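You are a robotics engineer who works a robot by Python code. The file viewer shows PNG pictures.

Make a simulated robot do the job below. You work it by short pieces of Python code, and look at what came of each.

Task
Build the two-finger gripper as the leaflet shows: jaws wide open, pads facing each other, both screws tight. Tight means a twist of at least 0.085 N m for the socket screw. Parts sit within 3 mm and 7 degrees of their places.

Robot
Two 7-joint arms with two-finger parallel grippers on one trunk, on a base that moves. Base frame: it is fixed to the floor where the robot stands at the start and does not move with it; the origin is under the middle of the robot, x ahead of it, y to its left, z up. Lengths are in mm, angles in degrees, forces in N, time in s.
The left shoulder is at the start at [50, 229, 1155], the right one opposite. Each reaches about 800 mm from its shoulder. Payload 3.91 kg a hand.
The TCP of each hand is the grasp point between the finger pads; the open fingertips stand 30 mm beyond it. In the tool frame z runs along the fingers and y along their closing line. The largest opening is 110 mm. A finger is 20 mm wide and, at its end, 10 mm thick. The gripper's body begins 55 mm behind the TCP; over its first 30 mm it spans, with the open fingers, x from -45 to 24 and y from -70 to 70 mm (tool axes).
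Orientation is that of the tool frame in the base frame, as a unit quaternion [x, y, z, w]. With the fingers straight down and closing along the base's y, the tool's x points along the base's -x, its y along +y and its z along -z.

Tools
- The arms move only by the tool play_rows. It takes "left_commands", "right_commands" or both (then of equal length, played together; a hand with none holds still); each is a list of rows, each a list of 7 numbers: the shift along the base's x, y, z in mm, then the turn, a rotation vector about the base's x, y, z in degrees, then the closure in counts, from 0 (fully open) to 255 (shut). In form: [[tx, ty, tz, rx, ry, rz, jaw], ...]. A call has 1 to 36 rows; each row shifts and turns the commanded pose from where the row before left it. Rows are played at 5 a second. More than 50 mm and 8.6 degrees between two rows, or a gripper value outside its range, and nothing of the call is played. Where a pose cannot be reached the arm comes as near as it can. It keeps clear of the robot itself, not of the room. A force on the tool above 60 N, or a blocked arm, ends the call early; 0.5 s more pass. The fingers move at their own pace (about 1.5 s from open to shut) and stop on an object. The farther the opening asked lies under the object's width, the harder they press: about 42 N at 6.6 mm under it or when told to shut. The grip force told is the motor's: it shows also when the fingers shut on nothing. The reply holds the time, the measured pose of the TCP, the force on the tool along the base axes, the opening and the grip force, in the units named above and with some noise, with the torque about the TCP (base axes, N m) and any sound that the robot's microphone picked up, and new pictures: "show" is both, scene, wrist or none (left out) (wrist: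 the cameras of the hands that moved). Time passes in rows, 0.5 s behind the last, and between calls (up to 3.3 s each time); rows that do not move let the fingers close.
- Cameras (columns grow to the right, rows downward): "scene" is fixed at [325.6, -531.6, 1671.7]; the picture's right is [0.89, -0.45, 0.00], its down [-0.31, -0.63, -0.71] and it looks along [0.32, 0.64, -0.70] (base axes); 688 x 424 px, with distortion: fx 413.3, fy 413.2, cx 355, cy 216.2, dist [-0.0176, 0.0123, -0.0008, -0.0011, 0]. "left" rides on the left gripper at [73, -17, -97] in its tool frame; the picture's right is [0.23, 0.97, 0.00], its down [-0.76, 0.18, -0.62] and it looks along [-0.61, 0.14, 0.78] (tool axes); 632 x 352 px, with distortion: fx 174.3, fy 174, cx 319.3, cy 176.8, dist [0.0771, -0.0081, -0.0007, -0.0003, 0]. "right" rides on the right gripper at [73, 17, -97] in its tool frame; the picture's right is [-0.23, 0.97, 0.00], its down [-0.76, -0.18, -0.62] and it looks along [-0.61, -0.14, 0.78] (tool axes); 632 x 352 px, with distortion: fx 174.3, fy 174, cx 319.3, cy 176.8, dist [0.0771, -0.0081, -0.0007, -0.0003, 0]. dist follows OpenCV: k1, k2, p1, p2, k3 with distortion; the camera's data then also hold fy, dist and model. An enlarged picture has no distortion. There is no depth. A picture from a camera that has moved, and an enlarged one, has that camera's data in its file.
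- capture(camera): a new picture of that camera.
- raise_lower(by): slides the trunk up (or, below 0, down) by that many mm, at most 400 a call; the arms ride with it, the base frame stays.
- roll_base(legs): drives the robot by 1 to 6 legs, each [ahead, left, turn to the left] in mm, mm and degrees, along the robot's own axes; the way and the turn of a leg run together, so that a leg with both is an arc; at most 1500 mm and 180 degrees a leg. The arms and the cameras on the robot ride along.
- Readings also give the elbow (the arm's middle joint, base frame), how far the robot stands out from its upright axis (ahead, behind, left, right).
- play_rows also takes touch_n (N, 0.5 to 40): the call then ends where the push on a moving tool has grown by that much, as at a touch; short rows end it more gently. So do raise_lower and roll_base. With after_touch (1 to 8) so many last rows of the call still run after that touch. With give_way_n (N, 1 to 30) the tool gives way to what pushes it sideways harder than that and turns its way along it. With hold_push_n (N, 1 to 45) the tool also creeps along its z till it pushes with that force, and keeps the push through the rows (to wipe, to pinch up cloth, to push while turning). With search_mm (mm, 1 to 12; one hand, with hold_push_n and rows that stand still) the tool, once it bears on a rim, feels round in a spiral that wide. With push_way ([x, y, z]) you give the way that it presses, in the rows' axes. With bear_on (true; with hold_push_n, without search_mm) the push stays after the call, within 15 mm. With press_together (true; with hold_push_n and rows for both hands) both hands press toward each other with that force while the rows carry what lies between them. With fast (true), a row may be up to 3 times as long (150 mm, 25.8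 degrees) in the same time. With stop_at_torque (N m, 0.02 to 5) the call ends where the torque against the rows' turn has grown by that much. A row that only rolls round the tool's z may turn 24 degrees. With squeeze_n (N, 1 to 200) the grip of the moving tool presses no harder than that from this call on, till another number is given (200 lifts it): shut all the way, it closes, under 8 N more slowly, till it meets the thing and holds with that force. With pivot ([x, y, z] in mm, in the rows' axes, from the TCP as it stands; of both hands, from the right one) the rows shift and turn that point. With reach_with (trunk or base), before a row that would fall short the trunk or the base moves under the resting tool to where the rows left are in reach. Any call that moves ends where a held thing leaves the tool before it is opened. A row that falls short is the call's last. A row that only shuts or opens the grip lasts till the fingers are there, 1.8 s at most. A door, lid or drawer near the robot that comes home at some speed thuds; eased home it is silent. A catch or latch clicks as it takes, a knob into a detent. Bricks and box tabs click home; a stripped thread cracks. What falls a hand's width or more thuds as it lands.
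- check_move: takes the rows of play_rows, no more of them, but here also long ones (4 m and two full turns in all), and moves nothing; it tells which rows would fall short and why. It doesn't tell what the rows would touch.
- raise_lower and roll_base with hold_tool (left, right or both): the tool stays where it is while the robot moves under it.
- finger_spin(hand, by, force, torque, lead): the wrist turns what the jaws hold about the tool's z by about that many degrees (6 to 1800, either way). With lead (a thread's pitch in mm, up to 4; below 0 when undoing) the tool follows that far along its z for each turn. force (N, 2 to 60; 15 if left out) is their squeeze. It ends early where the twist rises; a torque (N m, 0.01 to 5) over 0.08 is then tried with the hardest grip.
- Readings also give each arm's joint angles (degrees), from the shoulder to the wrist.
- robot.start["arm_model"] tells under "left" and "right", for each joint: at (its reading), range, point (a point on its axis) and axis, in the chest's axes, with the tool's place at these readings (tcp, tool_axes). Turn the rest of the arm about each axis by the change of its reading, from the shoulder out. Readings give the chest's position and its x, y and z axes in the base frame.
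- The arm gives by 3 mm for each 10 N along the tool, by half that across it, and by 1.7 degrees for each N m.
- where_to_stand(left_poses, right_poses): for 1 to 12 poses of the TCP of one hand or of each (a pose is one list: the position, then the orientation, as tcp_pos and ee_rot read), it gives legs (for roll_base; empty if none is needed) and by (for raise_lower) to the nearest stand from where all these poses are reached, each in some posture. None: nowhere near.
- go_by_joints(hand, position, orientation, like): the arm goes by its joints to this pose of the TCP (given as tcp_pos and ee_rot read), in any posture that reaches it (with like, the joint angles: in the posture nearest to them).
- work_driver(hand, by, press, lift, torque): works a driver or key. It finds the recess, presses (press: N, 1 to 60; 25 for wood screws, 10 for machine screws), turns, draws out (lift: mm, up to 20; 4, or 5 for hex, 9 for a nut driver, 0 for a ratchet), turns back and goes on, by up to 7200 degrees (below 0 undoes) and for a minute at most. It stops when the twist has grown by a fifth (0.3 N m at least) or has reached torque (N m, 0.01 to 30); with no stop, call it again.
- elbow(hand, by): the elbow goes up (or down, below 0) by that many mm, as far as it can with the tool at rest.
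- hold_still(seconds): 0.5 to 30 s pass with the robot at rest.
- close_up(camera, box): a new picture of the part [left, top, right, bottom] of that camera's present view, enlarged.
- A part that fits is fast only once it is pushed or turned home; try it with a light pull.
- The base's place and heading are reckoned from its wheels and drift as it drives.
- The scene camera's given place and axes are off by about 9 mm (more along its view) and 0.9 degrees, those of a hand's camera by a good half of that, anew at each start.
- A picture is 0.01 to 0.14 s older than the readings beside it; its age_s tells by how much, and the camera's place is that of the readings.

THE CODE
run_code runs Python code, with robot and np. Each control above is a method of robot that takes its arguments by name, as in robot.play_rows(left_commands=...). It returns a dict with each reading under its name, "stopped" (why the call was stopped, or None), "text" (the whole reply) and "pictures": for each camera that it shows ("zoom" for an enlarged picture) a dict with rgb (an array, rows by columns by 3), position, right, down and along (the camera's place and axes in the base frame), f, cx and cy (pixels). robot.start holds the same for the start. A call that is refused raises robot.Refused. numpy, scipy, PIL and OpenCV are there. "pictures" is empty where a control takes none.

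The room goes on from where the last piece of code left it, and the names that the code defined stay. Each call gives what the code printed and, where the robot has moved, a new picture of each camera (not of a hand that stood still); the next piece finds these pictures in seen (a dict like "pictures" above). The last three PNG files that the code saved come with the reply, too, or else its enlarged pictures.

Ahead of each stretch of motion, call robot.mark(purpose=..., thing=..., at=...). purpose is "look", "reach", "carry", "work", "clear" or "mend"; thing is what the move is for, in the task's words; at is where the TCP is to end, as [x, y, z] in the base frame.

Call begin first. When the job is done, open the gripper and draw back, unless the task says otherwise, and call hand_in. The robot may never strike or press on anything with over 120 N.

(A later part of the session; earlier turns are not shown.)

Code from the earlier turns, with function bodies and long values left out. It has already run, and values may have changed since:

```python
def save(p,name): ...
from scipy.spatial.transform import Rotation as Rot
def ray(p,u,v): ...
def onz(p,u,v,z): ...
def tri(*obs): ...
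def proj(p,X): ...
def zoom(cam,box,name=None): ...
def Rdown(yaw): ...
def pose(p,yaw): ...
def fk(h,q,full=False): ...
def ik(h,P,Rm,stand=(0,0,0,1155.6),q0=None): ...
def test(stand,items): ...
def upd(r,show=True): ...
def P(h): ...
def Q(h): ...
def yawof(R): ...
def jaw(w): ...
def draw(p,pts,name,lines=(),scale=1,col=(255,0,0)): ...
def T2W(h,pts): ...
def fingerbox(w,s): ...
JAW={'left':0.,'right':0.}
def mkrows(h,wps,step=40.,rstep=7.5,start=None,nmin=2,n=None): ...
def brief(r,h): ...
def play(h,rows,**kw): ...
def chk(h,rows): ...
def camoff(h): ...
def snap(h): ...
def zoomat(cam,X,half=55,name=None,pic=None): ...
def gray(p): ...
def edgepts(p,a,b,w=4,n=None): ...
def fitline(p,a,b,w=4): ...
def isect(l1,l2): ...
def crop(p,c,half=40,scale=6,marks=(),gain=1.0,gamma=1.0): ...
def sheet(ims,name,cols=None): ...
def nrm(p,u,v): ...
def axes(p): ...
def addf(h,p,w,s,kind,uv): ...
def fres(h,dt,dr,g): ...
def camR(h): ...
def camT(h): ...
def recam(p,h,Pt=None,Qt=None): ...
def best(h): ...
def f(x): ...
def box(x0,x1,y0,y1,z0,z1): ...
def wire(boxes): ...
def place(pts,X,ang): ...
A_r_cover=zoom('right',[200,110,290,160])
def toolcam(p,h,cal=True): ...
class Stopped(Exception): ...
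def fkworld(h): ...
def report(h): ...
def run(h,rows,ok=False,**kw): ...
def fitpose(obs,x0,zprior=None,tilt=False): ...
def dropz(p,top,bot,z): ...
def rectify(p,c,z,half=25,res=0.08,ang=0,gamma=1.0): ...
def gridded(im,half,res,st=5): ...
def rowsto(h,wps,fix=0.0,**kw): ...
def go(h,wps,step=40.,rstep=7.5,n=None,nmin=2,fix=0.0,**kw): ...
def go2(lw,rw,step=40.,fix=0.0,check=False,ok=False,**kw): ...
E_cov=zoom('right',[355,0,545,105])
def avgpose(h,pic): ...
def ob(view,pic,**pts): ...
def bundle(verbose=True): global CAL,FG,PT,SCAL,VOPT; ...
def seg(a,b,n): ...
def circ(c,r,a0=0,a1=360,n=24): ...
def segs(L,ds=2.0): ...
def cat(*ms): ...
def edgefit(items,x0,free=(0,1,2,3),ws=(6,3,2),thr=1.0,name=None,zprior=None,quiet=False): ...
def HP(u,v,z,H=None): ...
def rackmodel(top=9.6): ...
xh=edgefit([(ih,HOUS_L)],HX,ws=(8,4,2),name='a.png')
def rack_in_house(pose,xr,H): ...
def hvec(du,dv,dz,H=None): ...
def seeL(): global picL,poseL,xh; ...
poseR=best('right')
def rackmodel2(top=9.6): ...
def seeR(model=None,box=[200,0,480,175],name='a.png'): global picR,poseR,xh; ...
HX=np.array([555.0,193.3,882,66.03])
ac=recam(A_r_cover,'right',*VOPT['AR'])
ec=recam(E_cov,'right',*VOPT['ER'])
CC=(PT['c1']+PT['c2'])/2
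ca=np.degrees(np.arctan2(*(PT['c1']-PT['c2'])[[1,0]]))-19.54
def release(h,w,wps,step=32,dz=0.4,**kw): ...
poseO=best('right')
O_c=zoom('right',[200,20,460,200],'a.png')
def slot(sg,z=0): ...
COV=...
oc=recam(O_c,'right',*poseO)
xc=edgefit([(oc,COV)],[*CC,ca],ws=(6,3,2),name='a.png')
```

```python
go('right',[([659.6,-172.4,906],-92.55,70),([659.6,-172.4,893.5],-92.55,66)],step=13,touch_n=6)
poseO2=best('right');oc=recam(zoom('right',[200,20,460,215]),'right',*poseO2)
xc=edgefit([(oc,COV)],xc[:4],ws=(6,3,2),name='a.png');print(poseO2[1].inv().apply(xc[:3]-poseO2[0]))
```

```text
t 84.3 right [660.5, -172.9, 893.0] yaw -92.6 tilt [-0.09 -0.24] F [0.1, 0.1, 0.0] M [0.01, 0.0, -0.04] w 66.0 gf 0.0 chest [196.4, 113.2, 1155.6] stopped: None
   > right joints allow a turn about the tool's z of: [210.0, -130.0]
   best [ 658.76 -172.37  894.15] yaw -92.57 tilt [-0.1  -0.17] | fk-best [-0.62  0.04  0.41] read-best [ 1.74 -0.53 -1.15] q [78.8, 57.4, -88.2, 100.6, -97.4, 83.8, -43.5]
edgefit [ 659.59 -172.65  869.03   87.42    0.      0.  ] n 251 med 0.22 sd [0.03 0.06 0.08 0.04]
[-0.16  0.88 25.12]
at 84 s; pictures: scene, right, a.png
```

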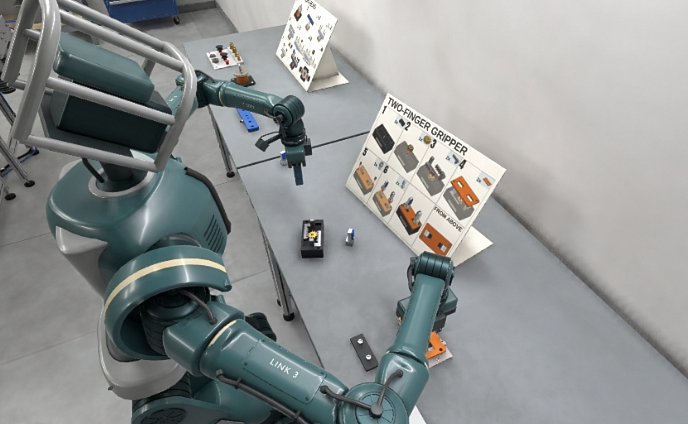

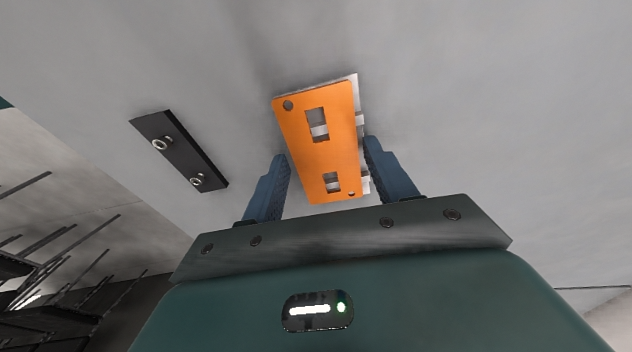

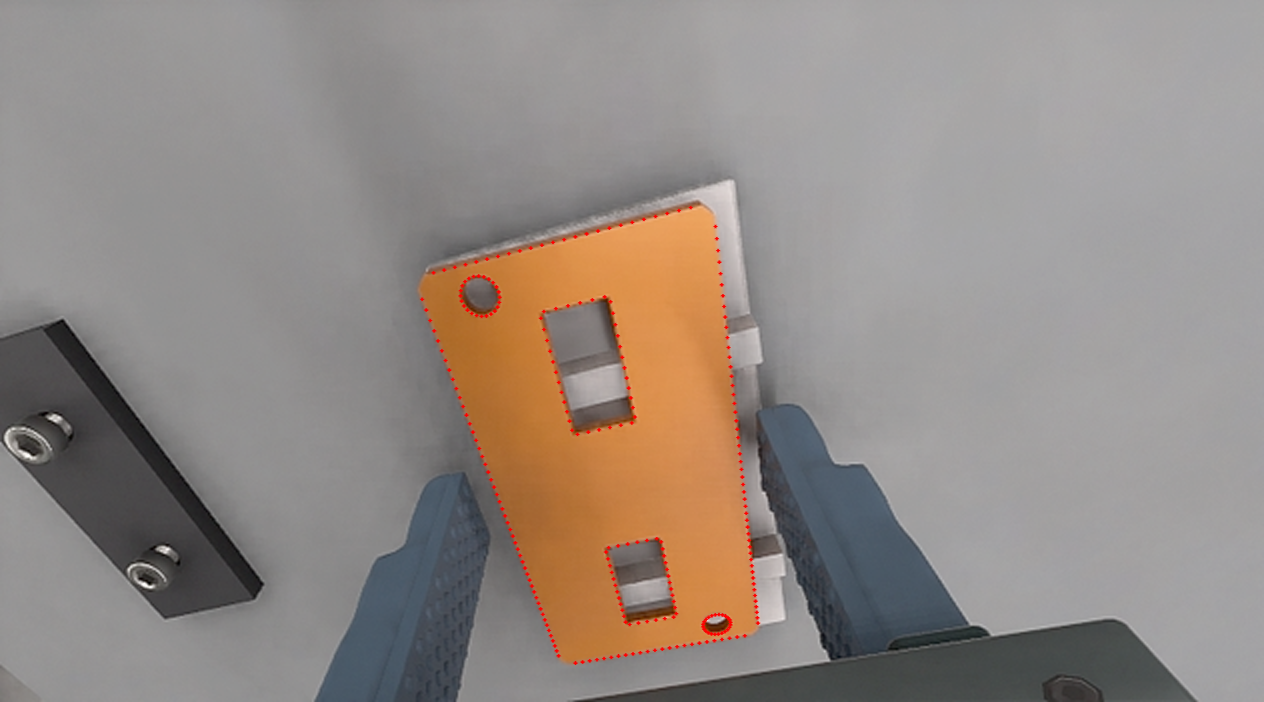

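```python
run('right',[[0.5,0,0,0,0,0,jaw(58)],[0,0,0,0,0,0,255],[0,0,0,0,0,0,255]])
robot.mark(purpose='carry',thing='cover',at=HP(0,0,911.5).tolist())
yw=HX[3]-180
rows=rowsto('right',[([657,-168,920],-92.6,0),([585,0,955],-104,0),(HP(-8,0,952),yw,0),(HP(0,0,935),yw,0)],step=30);chk('right',rows)
run('right',rows)
poseP=best('right');P_c=zoom('right',[200,20,460,215],'a.png');P_l=zoomat('left',HP(0,0,890),120,'b.png')
```

```text
t 85.6 right [658.6, -173.6, 893.9] yaw -92.6 tilt [-0.09 -0.24] F [-0.6, -0.4, 0.1] M [-0.01, 0.0, -0.03] w 55.1 gf 42.0 chest [196.4, 113.1, 1155.6] stopped: None
   > right joints allow a turn about the tool's z of: [210.0, -130.0]
   best [ 659.33 -172.84  894.47] yaw -92.51 tilt [-0.04 -0.19] | fk-best [0.01 0.38 0.66] read-best [-0.73 -0.76 -0.57] q [78.9, 57.3, -88.2, 100.4, -97.4, 83.8, -43.7]
16 rows: every row is in reach
t 89.3 right [553.6, 192.6, 935.0] yaw -114.3 tilt [0.35 0.09] F [0.7, 0.4, -0.4] M [-0.01, 0.02, 0.01] w 55.1 gf 41.8 chest [196.6, 113.5, 1154.6] stopped: None
   > right joints allow a turn about the tool's z of: [150.0, -200.0]
   best [553.93 192.54 934.03] yaw -114.35 tilt [ 0.34 -0.03] | fk-best [ 0.12  0.28 -0.3 ] read-best [-0.33  0.06  0.97] q [82.4, 2.7, -88.2, 96.9, -97.7, 92.4, 28.7]
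at 89 s; pictures: scene, right, a.png, b.png
```

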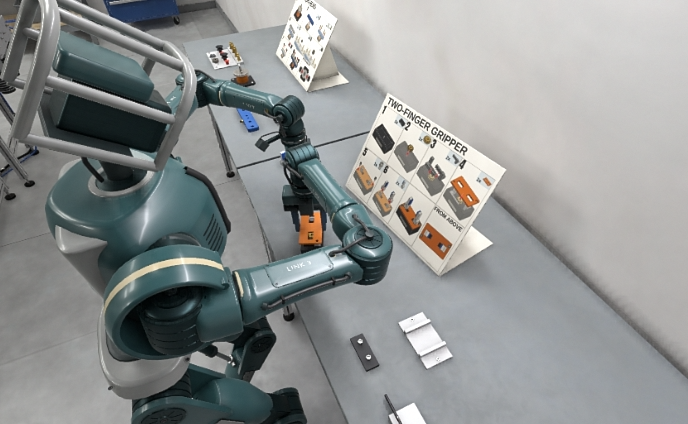

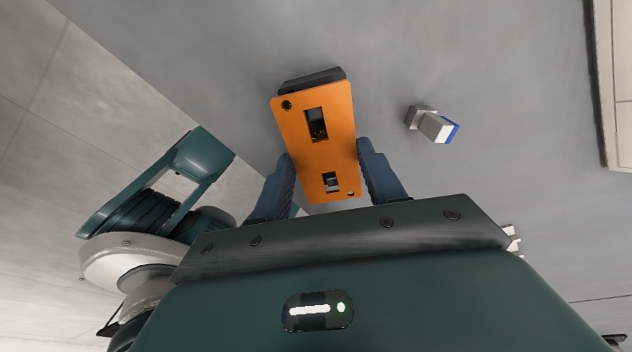

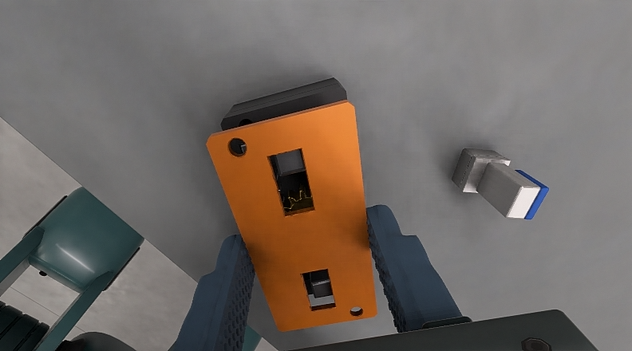

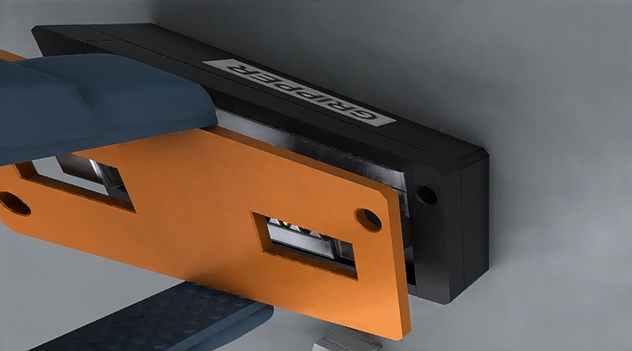

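```python
COVH=cat(segs([([8,27.9,0],[50,27.9,0]),([8,-27.9,0],[50,-27.9,0]),([-50,27.9,0],[-35,27.9,0]),([-50,-27.9,0],[-35,-27.9,0]),([-54,-24,0],[-54,24,0]),([54,-24,0],[54,24,0])]+slot(1)+slot(-1)),circ([48,17,0],3.7),circ([-48,-17,0],3.7))
pc_t=recam(P_c,'right',[0,0,0],-90)
XC_T=edgefit([(pc_t,COVH)],[0,0,-25.4,90],ws=(8,4,2),free=range(6),name='c.png')
HEND=segs([([54,-25,0],[54,25,0]),([54,-25,-32],[54,25,-32]),([47,-27.9,0],[51.5,-27.9,0]),([47,27.9,0],[51.5,27.9,0]),([52.3,-27.6,0],[53.7,-26.2,0]),([52.3,27.6,0],[53.7,26.2,0]),([54,-25.9,-30],[54,-25.9,-2]),([54,25.9,-30],[54,25.9,-2])],1.0)
def rel(xa,xb):
    l=Rot.from_euler('z',-xb[3],degrees=True).apply(xa[:3]-xb[:3]);return np.r_[l,(xa[3]-xb[3]+180)%360-180]
def seeCover(show=True):
    global poseP,xh,xcv,xhl,xcl
    poseP=best('right');pe=recam(zoom('right',[262,50,372,112]),'right',*poseP);pc=recam(zoom('right',[200,20,460,215]),'right',*poseP)
    c0=poseP[0]+(poseP[1]*Rdown(-90).inv()).apply(XC_T[:3])
    xcv=edgefit([(pc,COVH)],[*c0,yawof(poseP[1])+90+XC_T[3]],ws=(4,2),free=range(6))
    xh=edgefit([(pe,HEND)],HX,ws=(10,5,2),name='a.png',zprior=(882,.3))
    print('right cam: cover in housing',rel(xcv,xh),' vs stored',rel(xcv,HX))
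seeCover()
poseL=best('left');pl=recam(P_l,'left',*poseL)
HL=cat(segs([([-50,27.9,-32],[50,27.9,-32]),([54,-25,-32],[54,25,-32]),([54,-25,0],[54,25,0]),([20,27.9,0],[50,27.9,0]),([-54,25.9,-30],[-54,25.9,-2]),([54,-25.9,-30],[54,-25.9,-2])],1.5),circ([47.9,17,-.55],3.0))
xhl=edgefit([(pl,HL)],HX,ws=(8,4,2),name='b.png')
COVL=cat(segs([([-50,-27.9,0],[50,-27.9,0]),([54,-24,-4],[54,24,-4]),([10,27.9,-4],[50,27.9,-4])]+slot(1)),circ([48,17,0],3.7),circ([-48,-17,0],3.7))
xcl=edgefit([(pl,COVL)],xcv[:4],ws=(10,5,2));print('left cam',rel(xcl,xhl))
```

```text
edgefit [ -0.11   1.15 -24.49  89.98  -0.22  -0.04] n 203 med 0.19 sd [0.04 0.05 0.11 0.05 0.28 0.1 ]
edgefit [554.44 193.62 909.53  65.63  -0.54  -0.16] n 204 med 0.19 sd [0.04 0.05 0.11 0.05 0.28 0.1 ]
edgefit [556.02 192.96 884.24  65.93   0.     0.  ] n 153 med 0.33 sd [0.03 0.02 0.12 0.04]
right cam: cover in housing [-0.04  1.71 25.3  -0.3 ]  vs stored [ 0.06  0.64 27.53 -0.4 ]
edgefit [555.67 191.93 879.65  66.21   0.     0.  ] n 195 med 0.24 sd [0.07 0.28 0.42 0.04]
edgefit [553.26 195.26 910.84  65.56   0.     0.  ] n 157 med 0.26 sd [0.11 0.18 0.19 0.06]
left cam [ 2.08  3.55 31.19 -0.65]
at 89 s; pictures: c.png, a.png, b.png
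```

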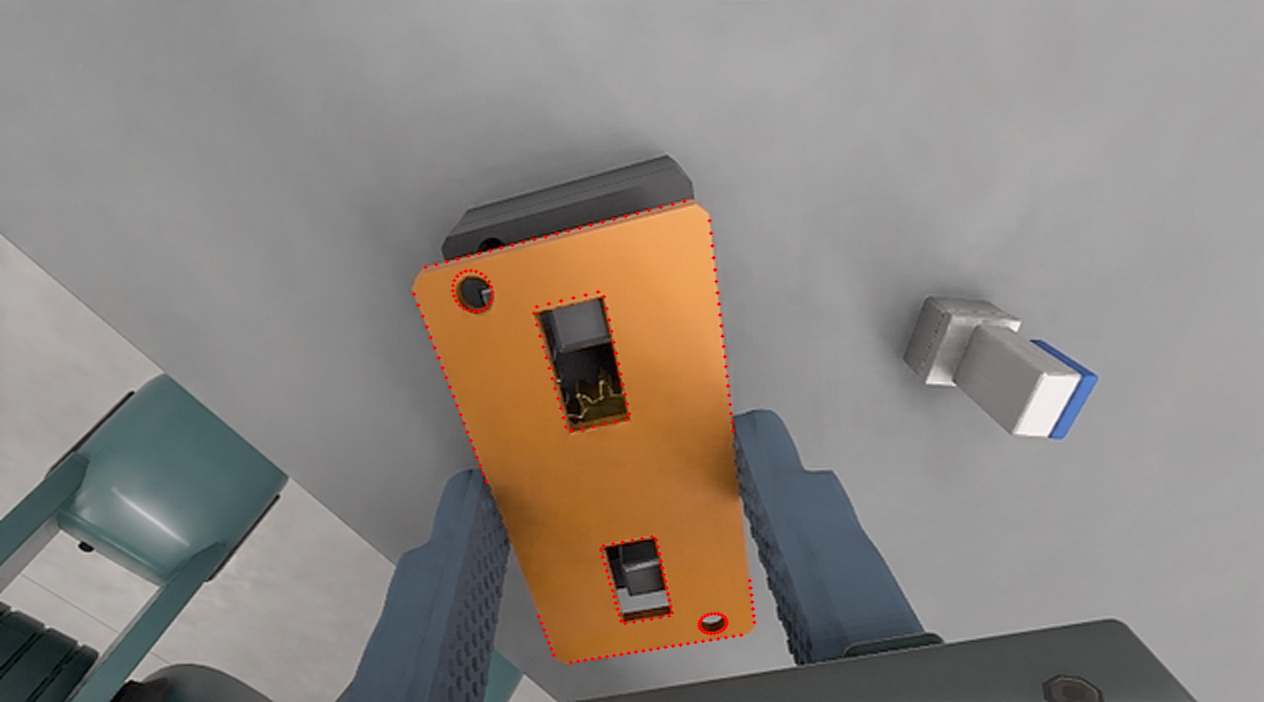

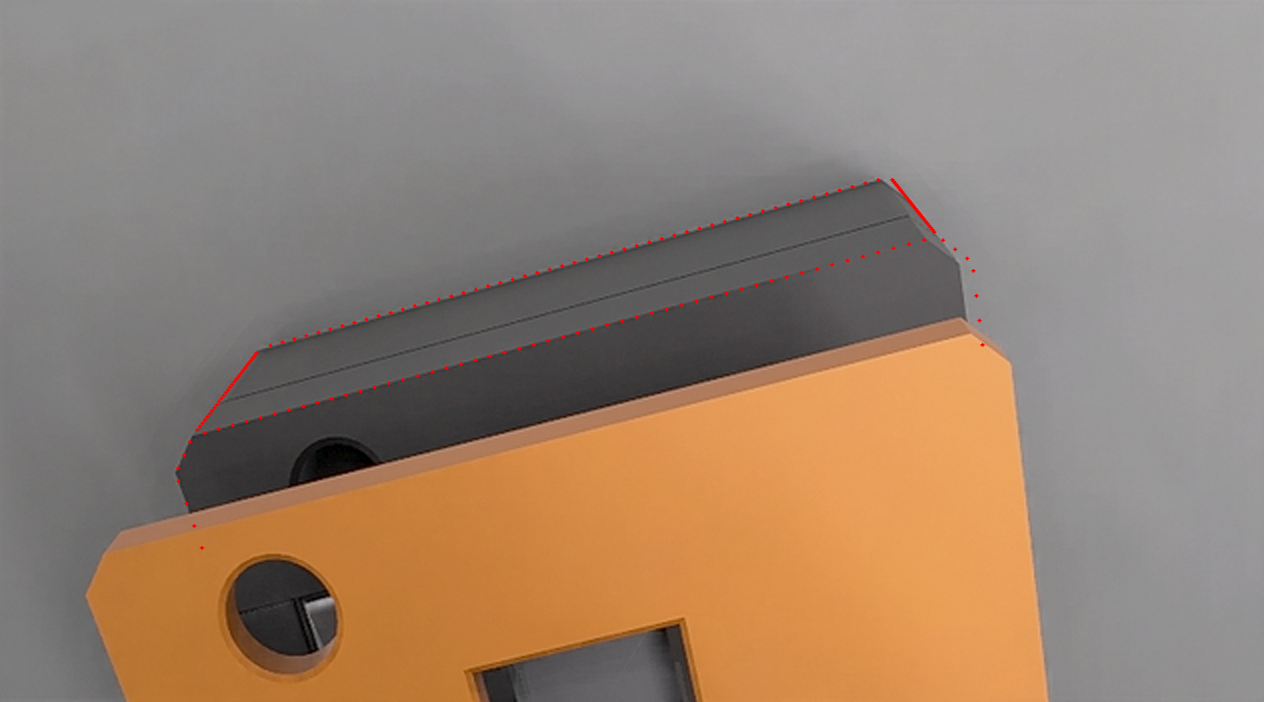

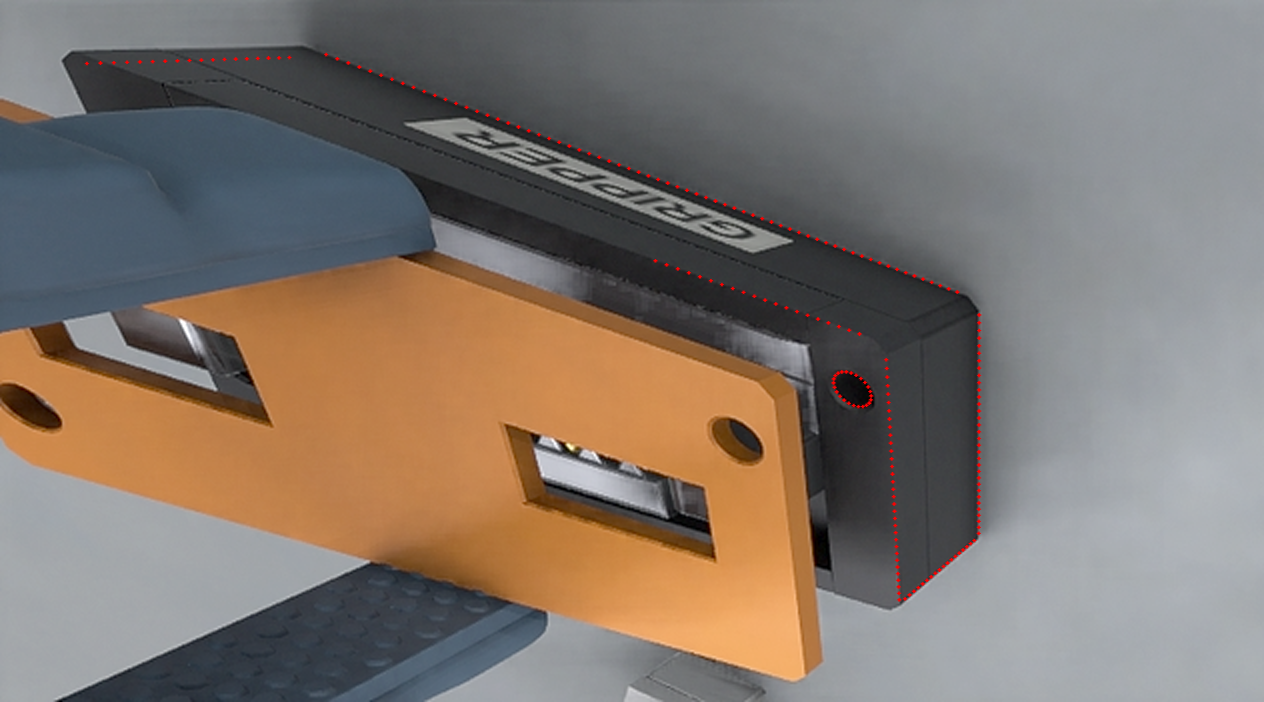

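```python
pe=recam(zoom('right',[262,50,372,112]),'right',*poseP)
print('housing height',dropz(pe,(96,218),(129,176),882),dropz(pe,(464,120),(442,89.5),882),'seam',dropz(pe,(96,218),(110,200.5),882),'cover t',dropz(pe,(485,166.5),(480.5,159),909),dropz(pe,(53,276),(61,266),909))
COVH=cat(segs([([8,27.9,0],[50,27.9,0]),([8,-27.9,0],[50,-27.9,0]),([-50,27.9,0],[-35,27.9,0]),([-50,-27.9,0],[-35,-27.9,0]),([-54,-24,0],[-54,24,0]),([54,-24,-4],[54,24,-4])]+slot(1)+slot(-1)),circ([48,17,0],3.7),circ([-48,-17,0],3.7))
XC_T=edgefit([(pc_t,COVH)],[0,0.2,-25.1,90],ws=(3,2),free=range(6),name='c.png')
HEND=segs([([54,-25,0],[54,25,0]),([48,-27.9,0],[51.5,-27.9,0]),([48,27.9,0],[51.5,27.9,0]),([52.3,-27.6,0],[53.7,-26.2,0]),([52.3,27.6,0],[53.7,26.2,0])],.5)
def seeCover(show=True):
    global poseP,xh,xcv
    poseP=best('right');pe=recam(zoom('right',[262,50,372,112]),'right',*poseP);pc=recam(zoom('right',[200,20,460,215]),'right',*poseP)
    c0=poseP[0]+(poseP[1]*Rdown(-90).inv()).apply(XC_T[:3])
    xcv=edgefit([(pc,COVH)],[*c0,yawof(poseP[1])+90+XC_T[3]],ws=(3,2),free=range(6))
    xh=edgefit([(pe,HEND)],HX,ws=(6,4,2),name='a.png',zprior=(882,.2))
    print('right cam: cover in housing',rel(xcv,xh),' vs stored',rel(xcv,HX))
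seeCover()
```

```text
housing height (np.float64(31.05000000002633), np.float64(0.5443185400791851)) (np.float64(31.850000000025602), np.float64(1.1999799718419435)) seam (np.float64(11.850000000043792), np.float64(0.4248753042573504)) cover t (np.float64(4.500000000050477), np.float64(0.6624136198523551)) (np.float64(4.6500000000503405), np.float64(0.2819053404285539))
edgefit [ -0.13   0.42 -24.85  89.94  -0.07  -0.44] n 216 med 0.16 sd [0.04 0.05 0.11 0.05 0.26 0.1 ]
edgefit [554.13 192.96 909.16  65.6   -0.38  -0.55] n 217 med 0.17 sd [0.04 0.04 0.11 0.05 0.26 0.1 ]
edgefit [555.43 192.89 881.98  66.02   0.     0.  ] n 110 med 0.04 sd [0.03 0.02 0.08 0.03]
right cam: cover in housing [-0.47  1.22 27.18 -0.42]  vs stored [-0.67  0.65 27.16 -0.43]
at 89 s; pictures: c.png, a.png
```

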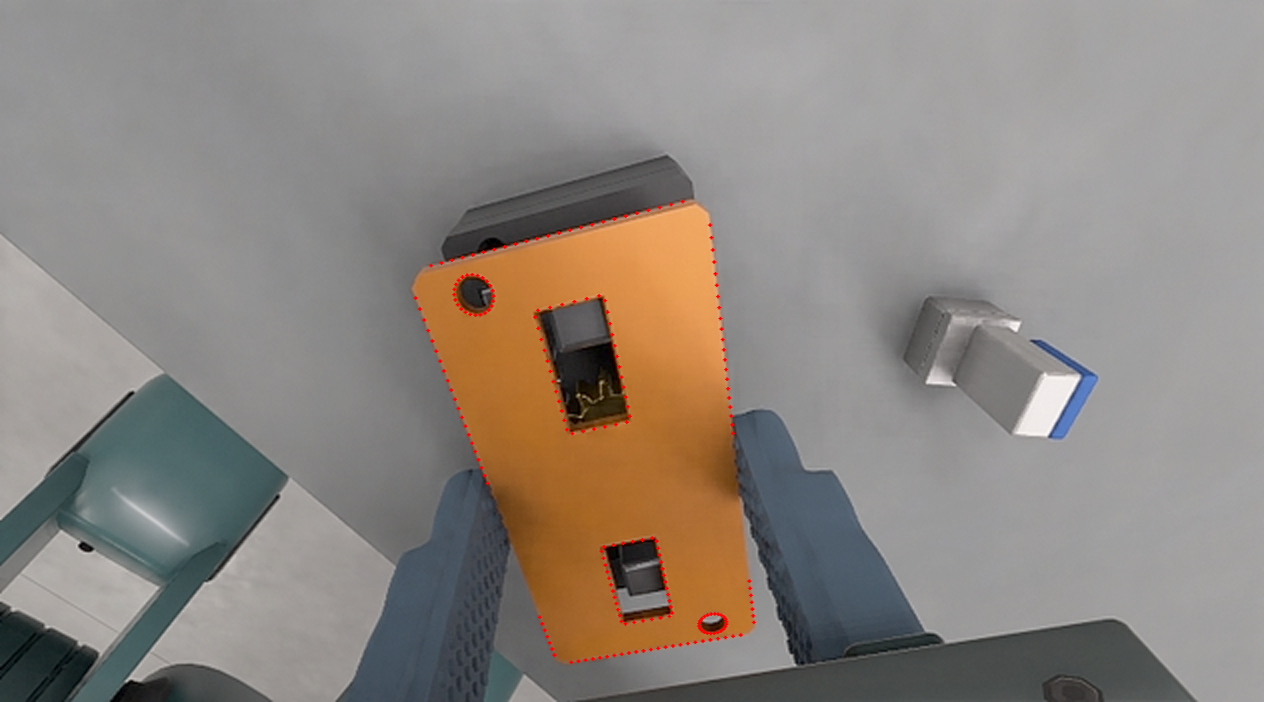

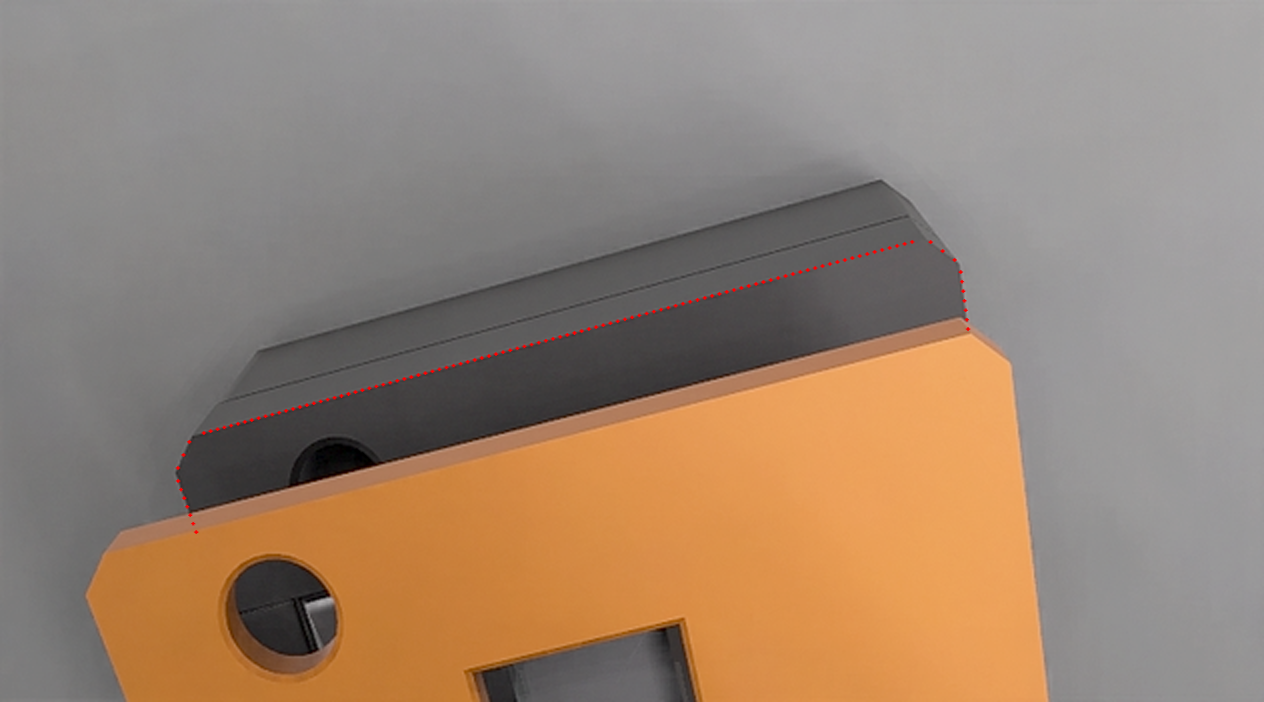

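```python
d=hvec(0.2,-0.8,-3)
run('right',[[*d,0,0,0.35,255]])
seeCover()
```

```text
t 89.9 right [555.4, 193.5, 931.0] yaw -113.7 tilt [0.25 0.03] F [0.5, 0.7, -0.7] M [0.02, 0.02, -0.01] w 55.1 gf 41.9 chest [196.7, 113.6, 1154.6] stopped: None
   > right joints allow a turn about the tool's z of: [150.0, -200.0]
   best [554.74 193.71 930.55] yaw -113.72 tilt [ 0.29 -0.05] | fk-best [-0.22  0.23 -0.24] read-best [ 0.66 -0.21  0.45] q [82.1, 2.5, -88.5, 96.5, -98.0, 92.1, 27.9]
edgefit [554.93 194.11 905.69  66.24  -0.34  -0.5 ] n 220 med 0.15 sd [0.04 0.04 0.11 0.05 0.27 0.1 ]
edgefit [555.35 192.85 881.48  66.14   0.     0.  ] n 112 med 0.04 sd [0.03 0.02 0.15 0.03]
right cam: cover in housing [ 0.98  0.89 24.21  0.1 ]  vs stored [ 0.71  0.39 23.69  0.21]
at 90 s; pictures: scene, right, a.png
```

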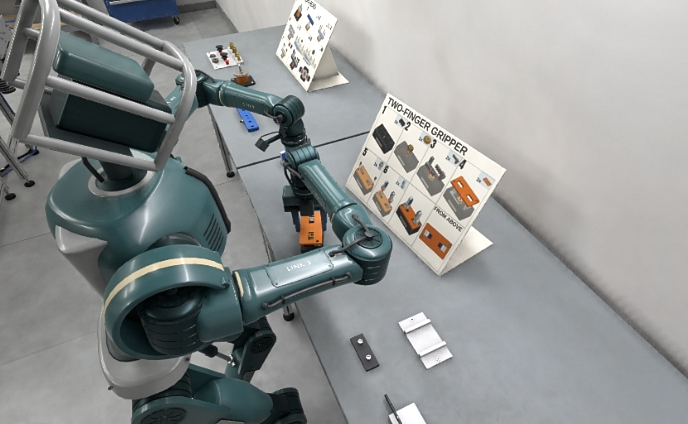

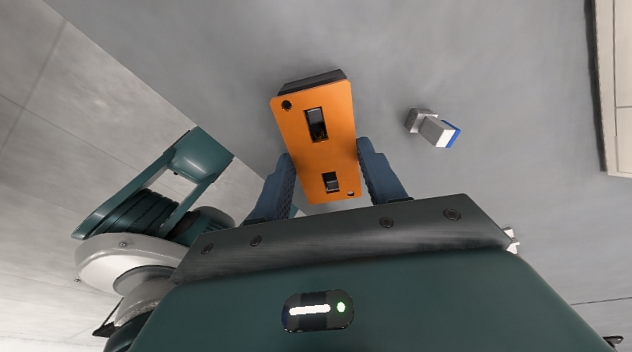

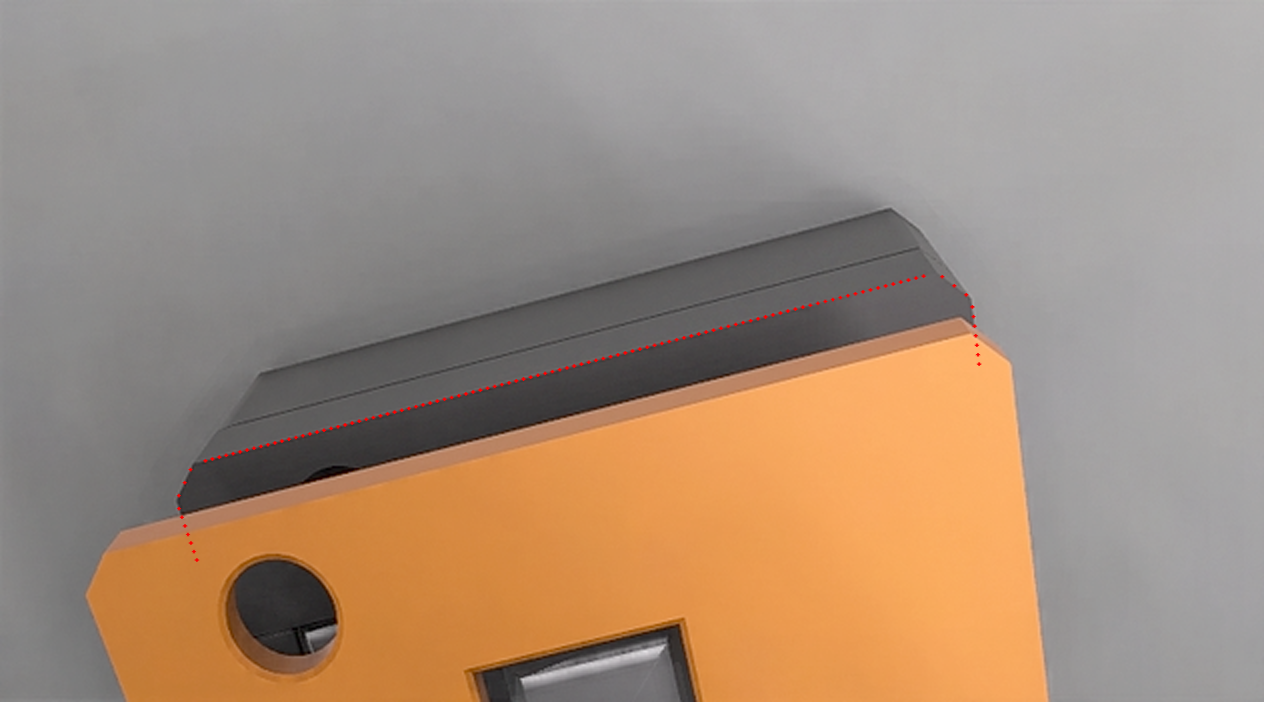

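```python
d=hvec(-0.35,-0.75,-1.2)
run('right',[[*d,0,0,0,255]]+[[0,0,-1.5,0,0,0,255]]*3+[[0,0,-2.8,0,0,0,255]]*4,ok=True,touch_n=5)
Qc_=zoom('right',[250,60,400,210],'b.png');Ql=zoomat('left',HP(0,0,885),120,'c.png')
seeCover()
```

```text
t 91.8 right [555.9, 193.2, 913.0] yaw -113.8 tilt [ 0.22 -0.13] F [0.2, 0.9, -0.3] M [-0.04, 0.05, -0.07] w 55.1 gf 42.3 chest [196.6, 113.6, 1154.6] stopped: None
   > right joints allow a turn about the tool's z of: [150.0, -200.0]
   best [555.51 192.96 913.22] yaw -113.81 tilt [ 0.21 -0.07] | fk-best [-0.07  0.02 -0.39] read-best [ 0.39  0.24 -0.22] q [80.6, 2.7, -90.1, 96.0, -99.6, 90.5, 27.5]
edgefit [555.63 193.31 888.41  66.12  -0.3   -0.52] n 217 med 0.14 sd [0.04 0.04 0.11 0.05 0.25 0.1 ]
edgefit [554.57 193.16 882.01  66.13   0.     0.  ] n 106 med 0.01 sd [0.05 0.02 0.1  0.02]
right cam: cover in housing [ 0.57 -0.91  6.39 -0.01]  vs stored [ 0.27 -0.57  6.41  0.09]
at 92 s; pictures: scene, right, b.png, c.png, a.png
```

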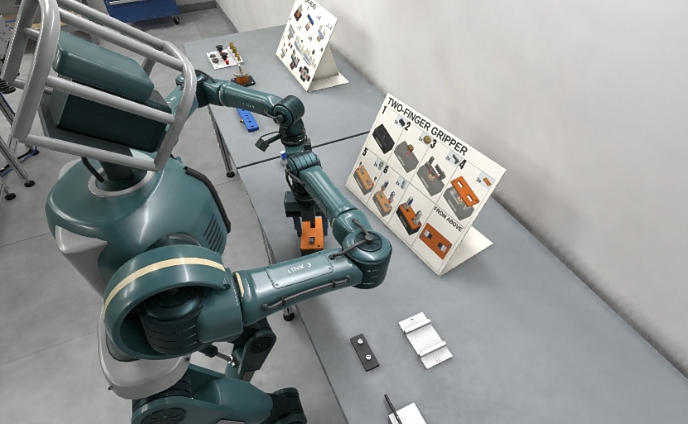

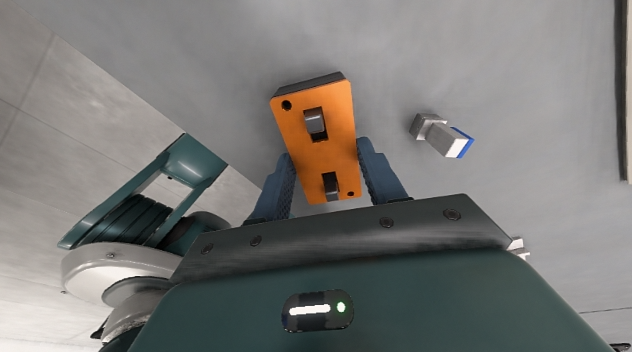

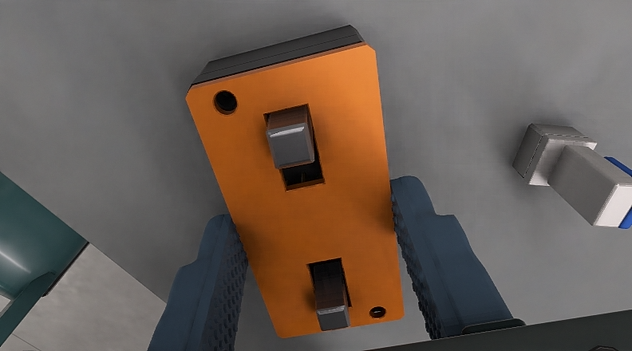

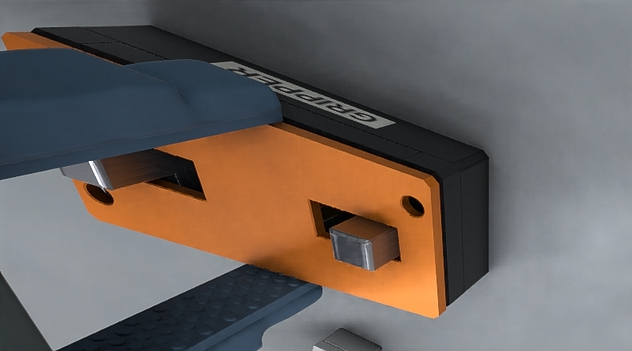

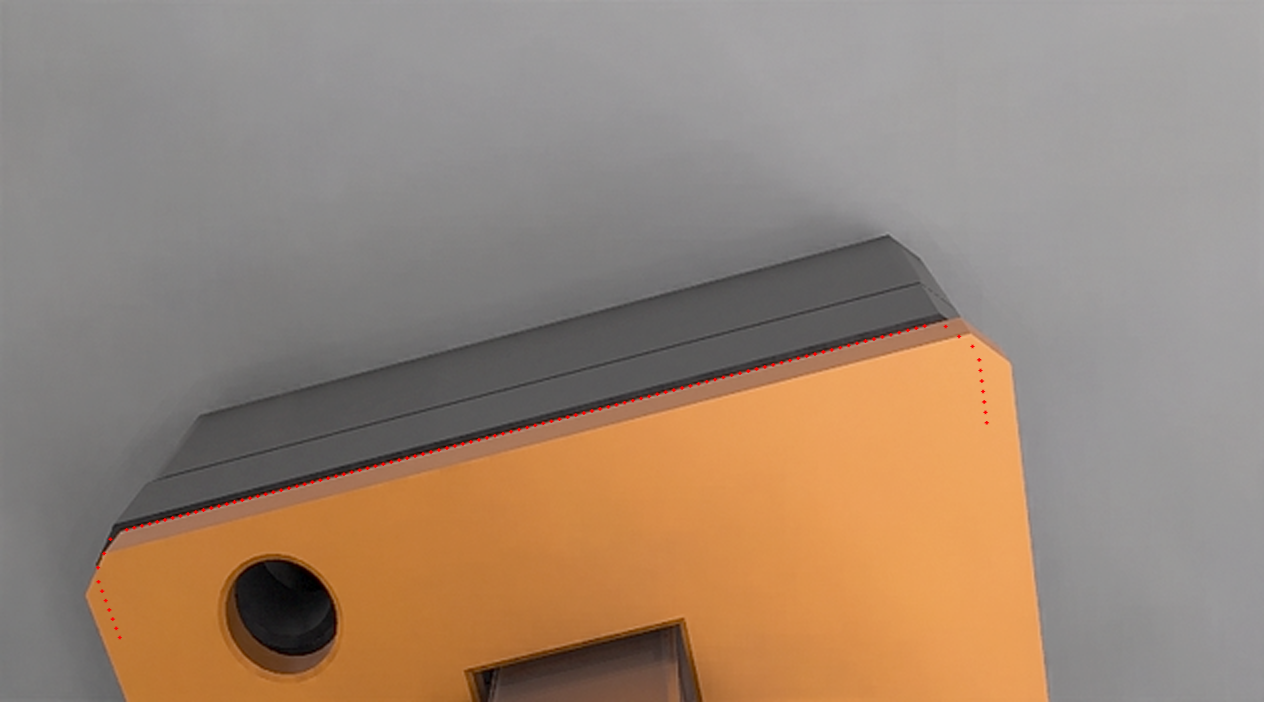

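```python
Hprev=np.array([555.43,192.89,881.98,66.02])
def inH(X,H): return Rot.from_euler('z',-H[3],degrees=True).apply(np.array(X)-H[:3])
mp=[inH(onz(pe,129,176,850.6),Hprev),inH(onz(pe,442,89.5,850.6),Hprev),inH(onz(pe,96,218,882),Hprev),inH(onz(pe,464,120,882),Hprev)];print(np.array(mp))
pe2=recam(zoom('right',[262,50,372,112]),'right',*poseP)
sheet([crop(pe2,(80,235),45,6),crop(pe2,(460,145),45,6)],'a.png')
xh=fitpose([(pe2,mp,[(100.5,207),(444.5,117.5),(57,262),(474,158)])],HX,zprior=(882,.3));print(rel(xcv,xh))
```

```text
[[ 53.83  25.85 -31.38]
 [ 53.91 -26.22 -31.38]
 [ 53.94  25.83   0.02]
 [ 53.79 -26.1    0.02]]
fit [554.83 193.53 881.97  65.96] rms 1.04 sd [0.13 0.09 0.26 0.14]
[ 0.13 -0.83  6.44  0.16]
at 92 s; pictures: a.png
```

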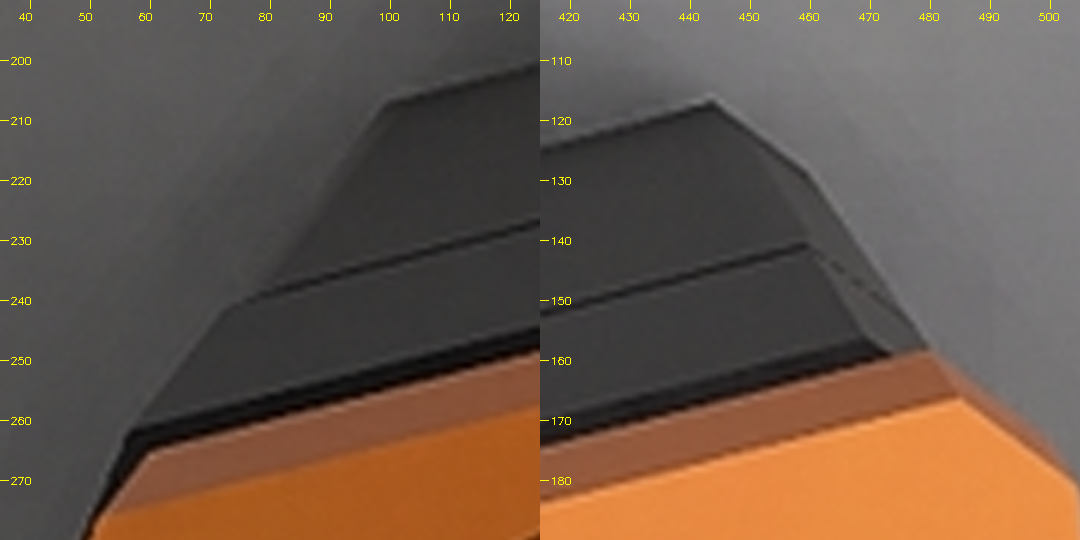

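```python
d=hvec(0,0.55,-0.7)
run('right',[[*d,0,0,-0.05,255]],ok=True)
def seeCover2():
    global poseP,xh,xcv,pe2
    poseP=best('right');pe2=recam(zoom('right',[262,50,372,112]),'right',*poseP);pc=recam(zoom('right',[200,20,460,215]),'right',*poseP)
    c0=poseP[0]+(poseP[1]*Rdown(-90).inv()).apply(XC_T[:3])
    xcv=edgefit([(pc,COVH)],[*c0,yawof(poseP[1])+90+XC_T[3]],ws=(3,2),free=range(6))
    M=segs([([53.9,-25,-31.38],[53.9,25,-31.38]),([53.87,25.85,-30],[53.87,25.85,-2]),([51.9,-28.1,-30],[51.9,-28.1,-6]),([53.6,-26.5,-31.38],[52.2,-27.8,-31.38])],.7)
    xh=edgefit([(pe2,M)],[*HX[:2],882,HX[3]],ws=(8,4,2),name='a.png',zprior=(882,.1))
    print('cover in housing',rel(xcv,xh))
seeCover2()
```

```text
t 92.3 right [556.5, 192.7, 912.6] yaw -113.7 tilt [0.25 0.03] F [-0.3, -0.4, -0.9] M [0.0, -0.01, 0.0] w 55.1 gf 41.4 chest [196.6, 113.5, 1154.6] stopped: None
   > right joints allow a turn about the tool's z of: [150.0, -200.0]
   best [555.94 192.95 912.01] yaw -113.69 tilt [ 0.27 -0.01] | fk-best [-0.39  0.08 -0.26] read-best [ 0.56 -0.25  0.59] q [80.5, 2.7, -90.2, 96.0, -99.8, 90.4, 27.4]
edgefit [556.09 193.31 887.19  66.25  -0.3   -0.59] n 218 med 0.14 sd [0.04 0.04 0.11 0.05 0.25 0.1 ]
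edgefit [555.26 193.57 881.02  66.2    0.     0.  ] n 147 med 0.05 sd [0.02 0.02 0.13 0.03]
cover in housing [ 0.1  -0.87  6.17  0.06]
at 92 s; pictures: scene, a.png
```

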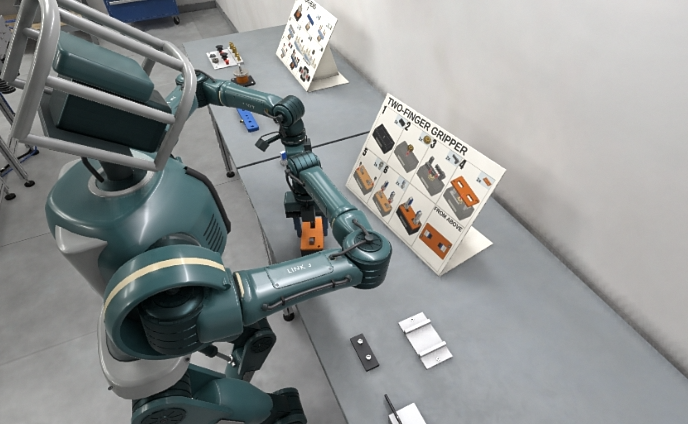

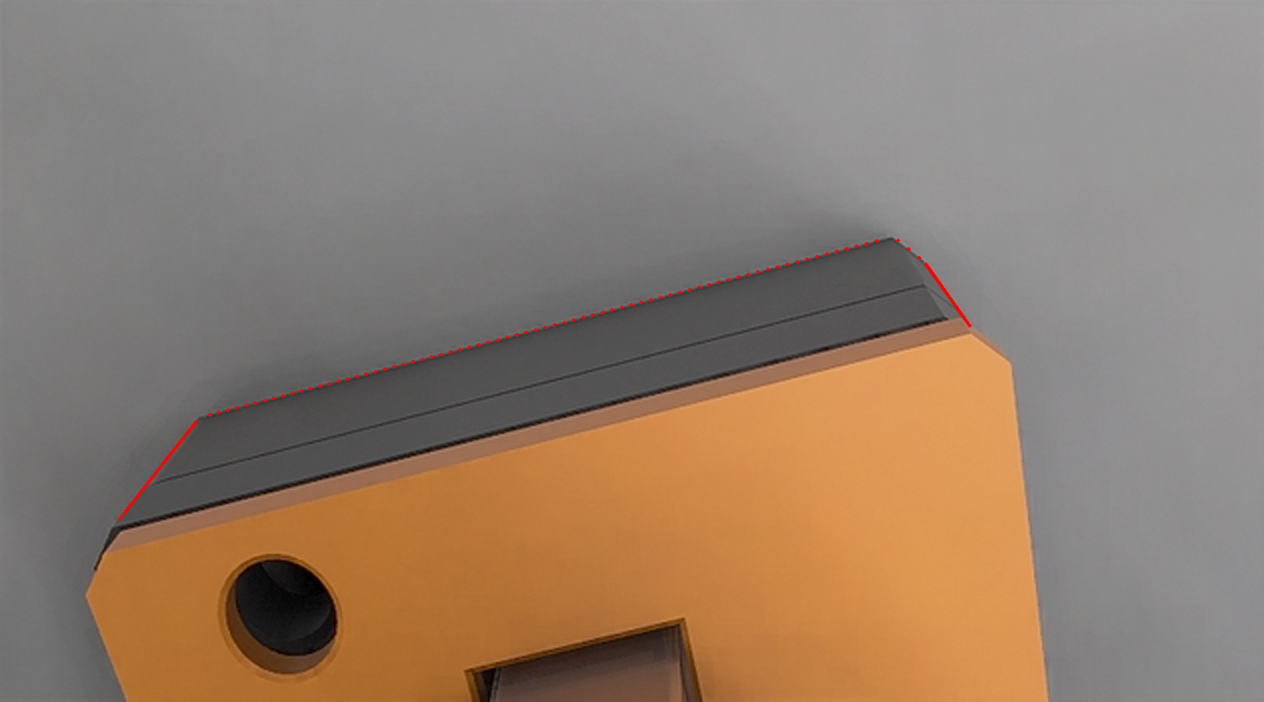

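```python
d=hvec(0,0.7,-0.3)
run('right',[[*d,0,0,0,255]],ok=True)
seeCover2()
```

```text
t 92.8 right [554.1, 192.8, 913.3] yaw -113.7 tilt [0.25 0.03] F [-0.1, -0.1, -1.2] M [0.01, -0.05, -0.02] w 55.1 gf 42.1 chest [196.6, 113.5, 1154.6] stopped: None
   > right joints allow a turn about the tool's z of: [150.0, -200.0]
   best [554.08 192.59 912.39] yaw -113.70 tilt [0.29 0.02] | fk-best [-0.07  0.06 -0.39] read-best [0.02 0.21 0.91] q [80.5, 2.8, -90.2, 96.4, -99.8, 90.4, 27.7]
edgefit [554.28 193.05 887.65  66.25  -0.36  -0.6 ] n 218 med 0.13 sd [0.04 0.04 0.11 0.05 0.25 0.1 ]
edgefit [554.63 193.58 881.46  66.19   0.     0.  ] n 142 med 0.03 sd [0.02 0.01 0.12 0.03]
cover in housing [-0.63  0.1   6.19  0.06]
at 93 s; pictures: scene, a.png
```

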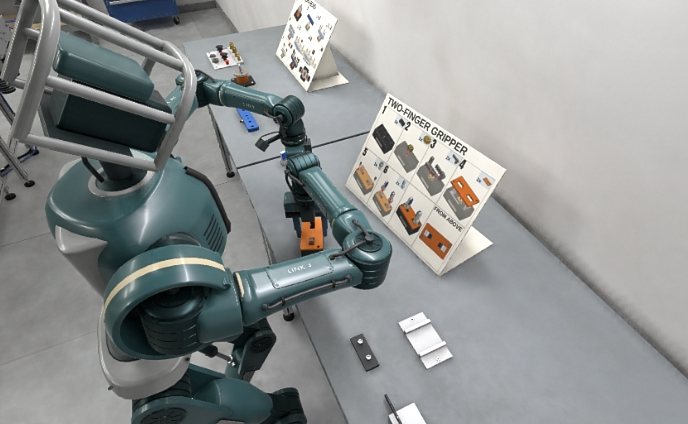

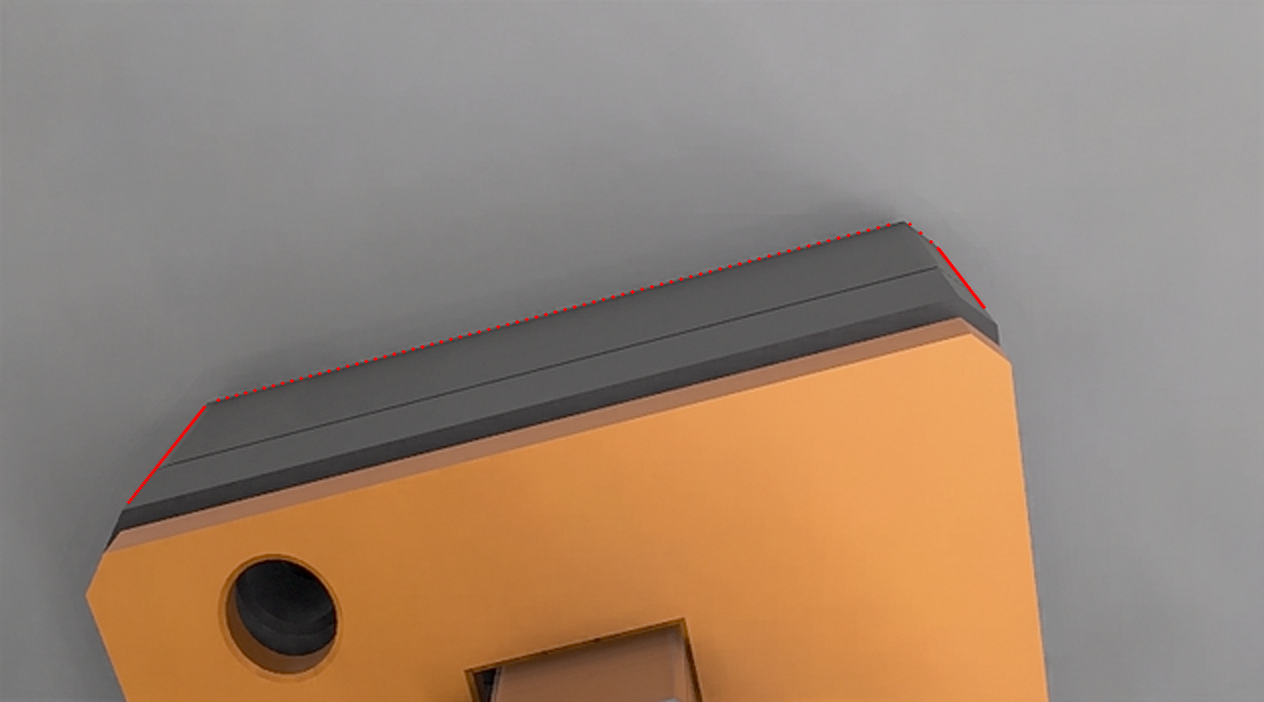

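```python
d=hvec(0.35,0.15,-0.8)
run('right',[[*d,0,0,0,255]]+[[0,0,-0.8,0,0,0,255]]*4,ok=True,touch_n=3)
seeCover2()
```

```text
t 93.9 right [554.0, 192.8, 913.2] yaw -113.8 tilt [ 0.16 -0.03] F [0.0, 0.7, 0.1] M [0.04, 0.04, -0.01] w 55.1 gf 41.8 chest [196.6, 113.6, 1154.6] stopped: stopped in row 3 (right hand): the force on the tool changed by as much as was asked; the commanded pose now lies on the row's line, as far along as the tool got
   > right joints allow a turn about the tool's z of: [150.0, -200.0]
   > stopped in row 3 (right hand): the force on the tool changed by as much as was asked; the commanded pose now lies on the row's line, as far along as the tool got
   best [554.04 192.59 912.36] yaw -113.73 tilt [0.26 0.01] | fk-best [-0.04  0.06 -0.36] read-best [-0.04  0.21  0.84] q [80.5, 2.8, -90.2, 96.4, -99.8, 90.4, 27.7]
edgefit [554.22 193.05 887.62  66.2   -0.36  -0.58] n 215 med 0.14 sd [0.04 0.04 0.11 0.05 0.25 0.1 ]
edgefit [554.76 193.56 881.43  66.17   0.     0.  ] n 145 med 0.05 sd [0.02 0.02 0.13 0.03]
cover in housing [-0.69  0.29  6.19  0.03]
at 94 s; pictures: scene, a.png
```

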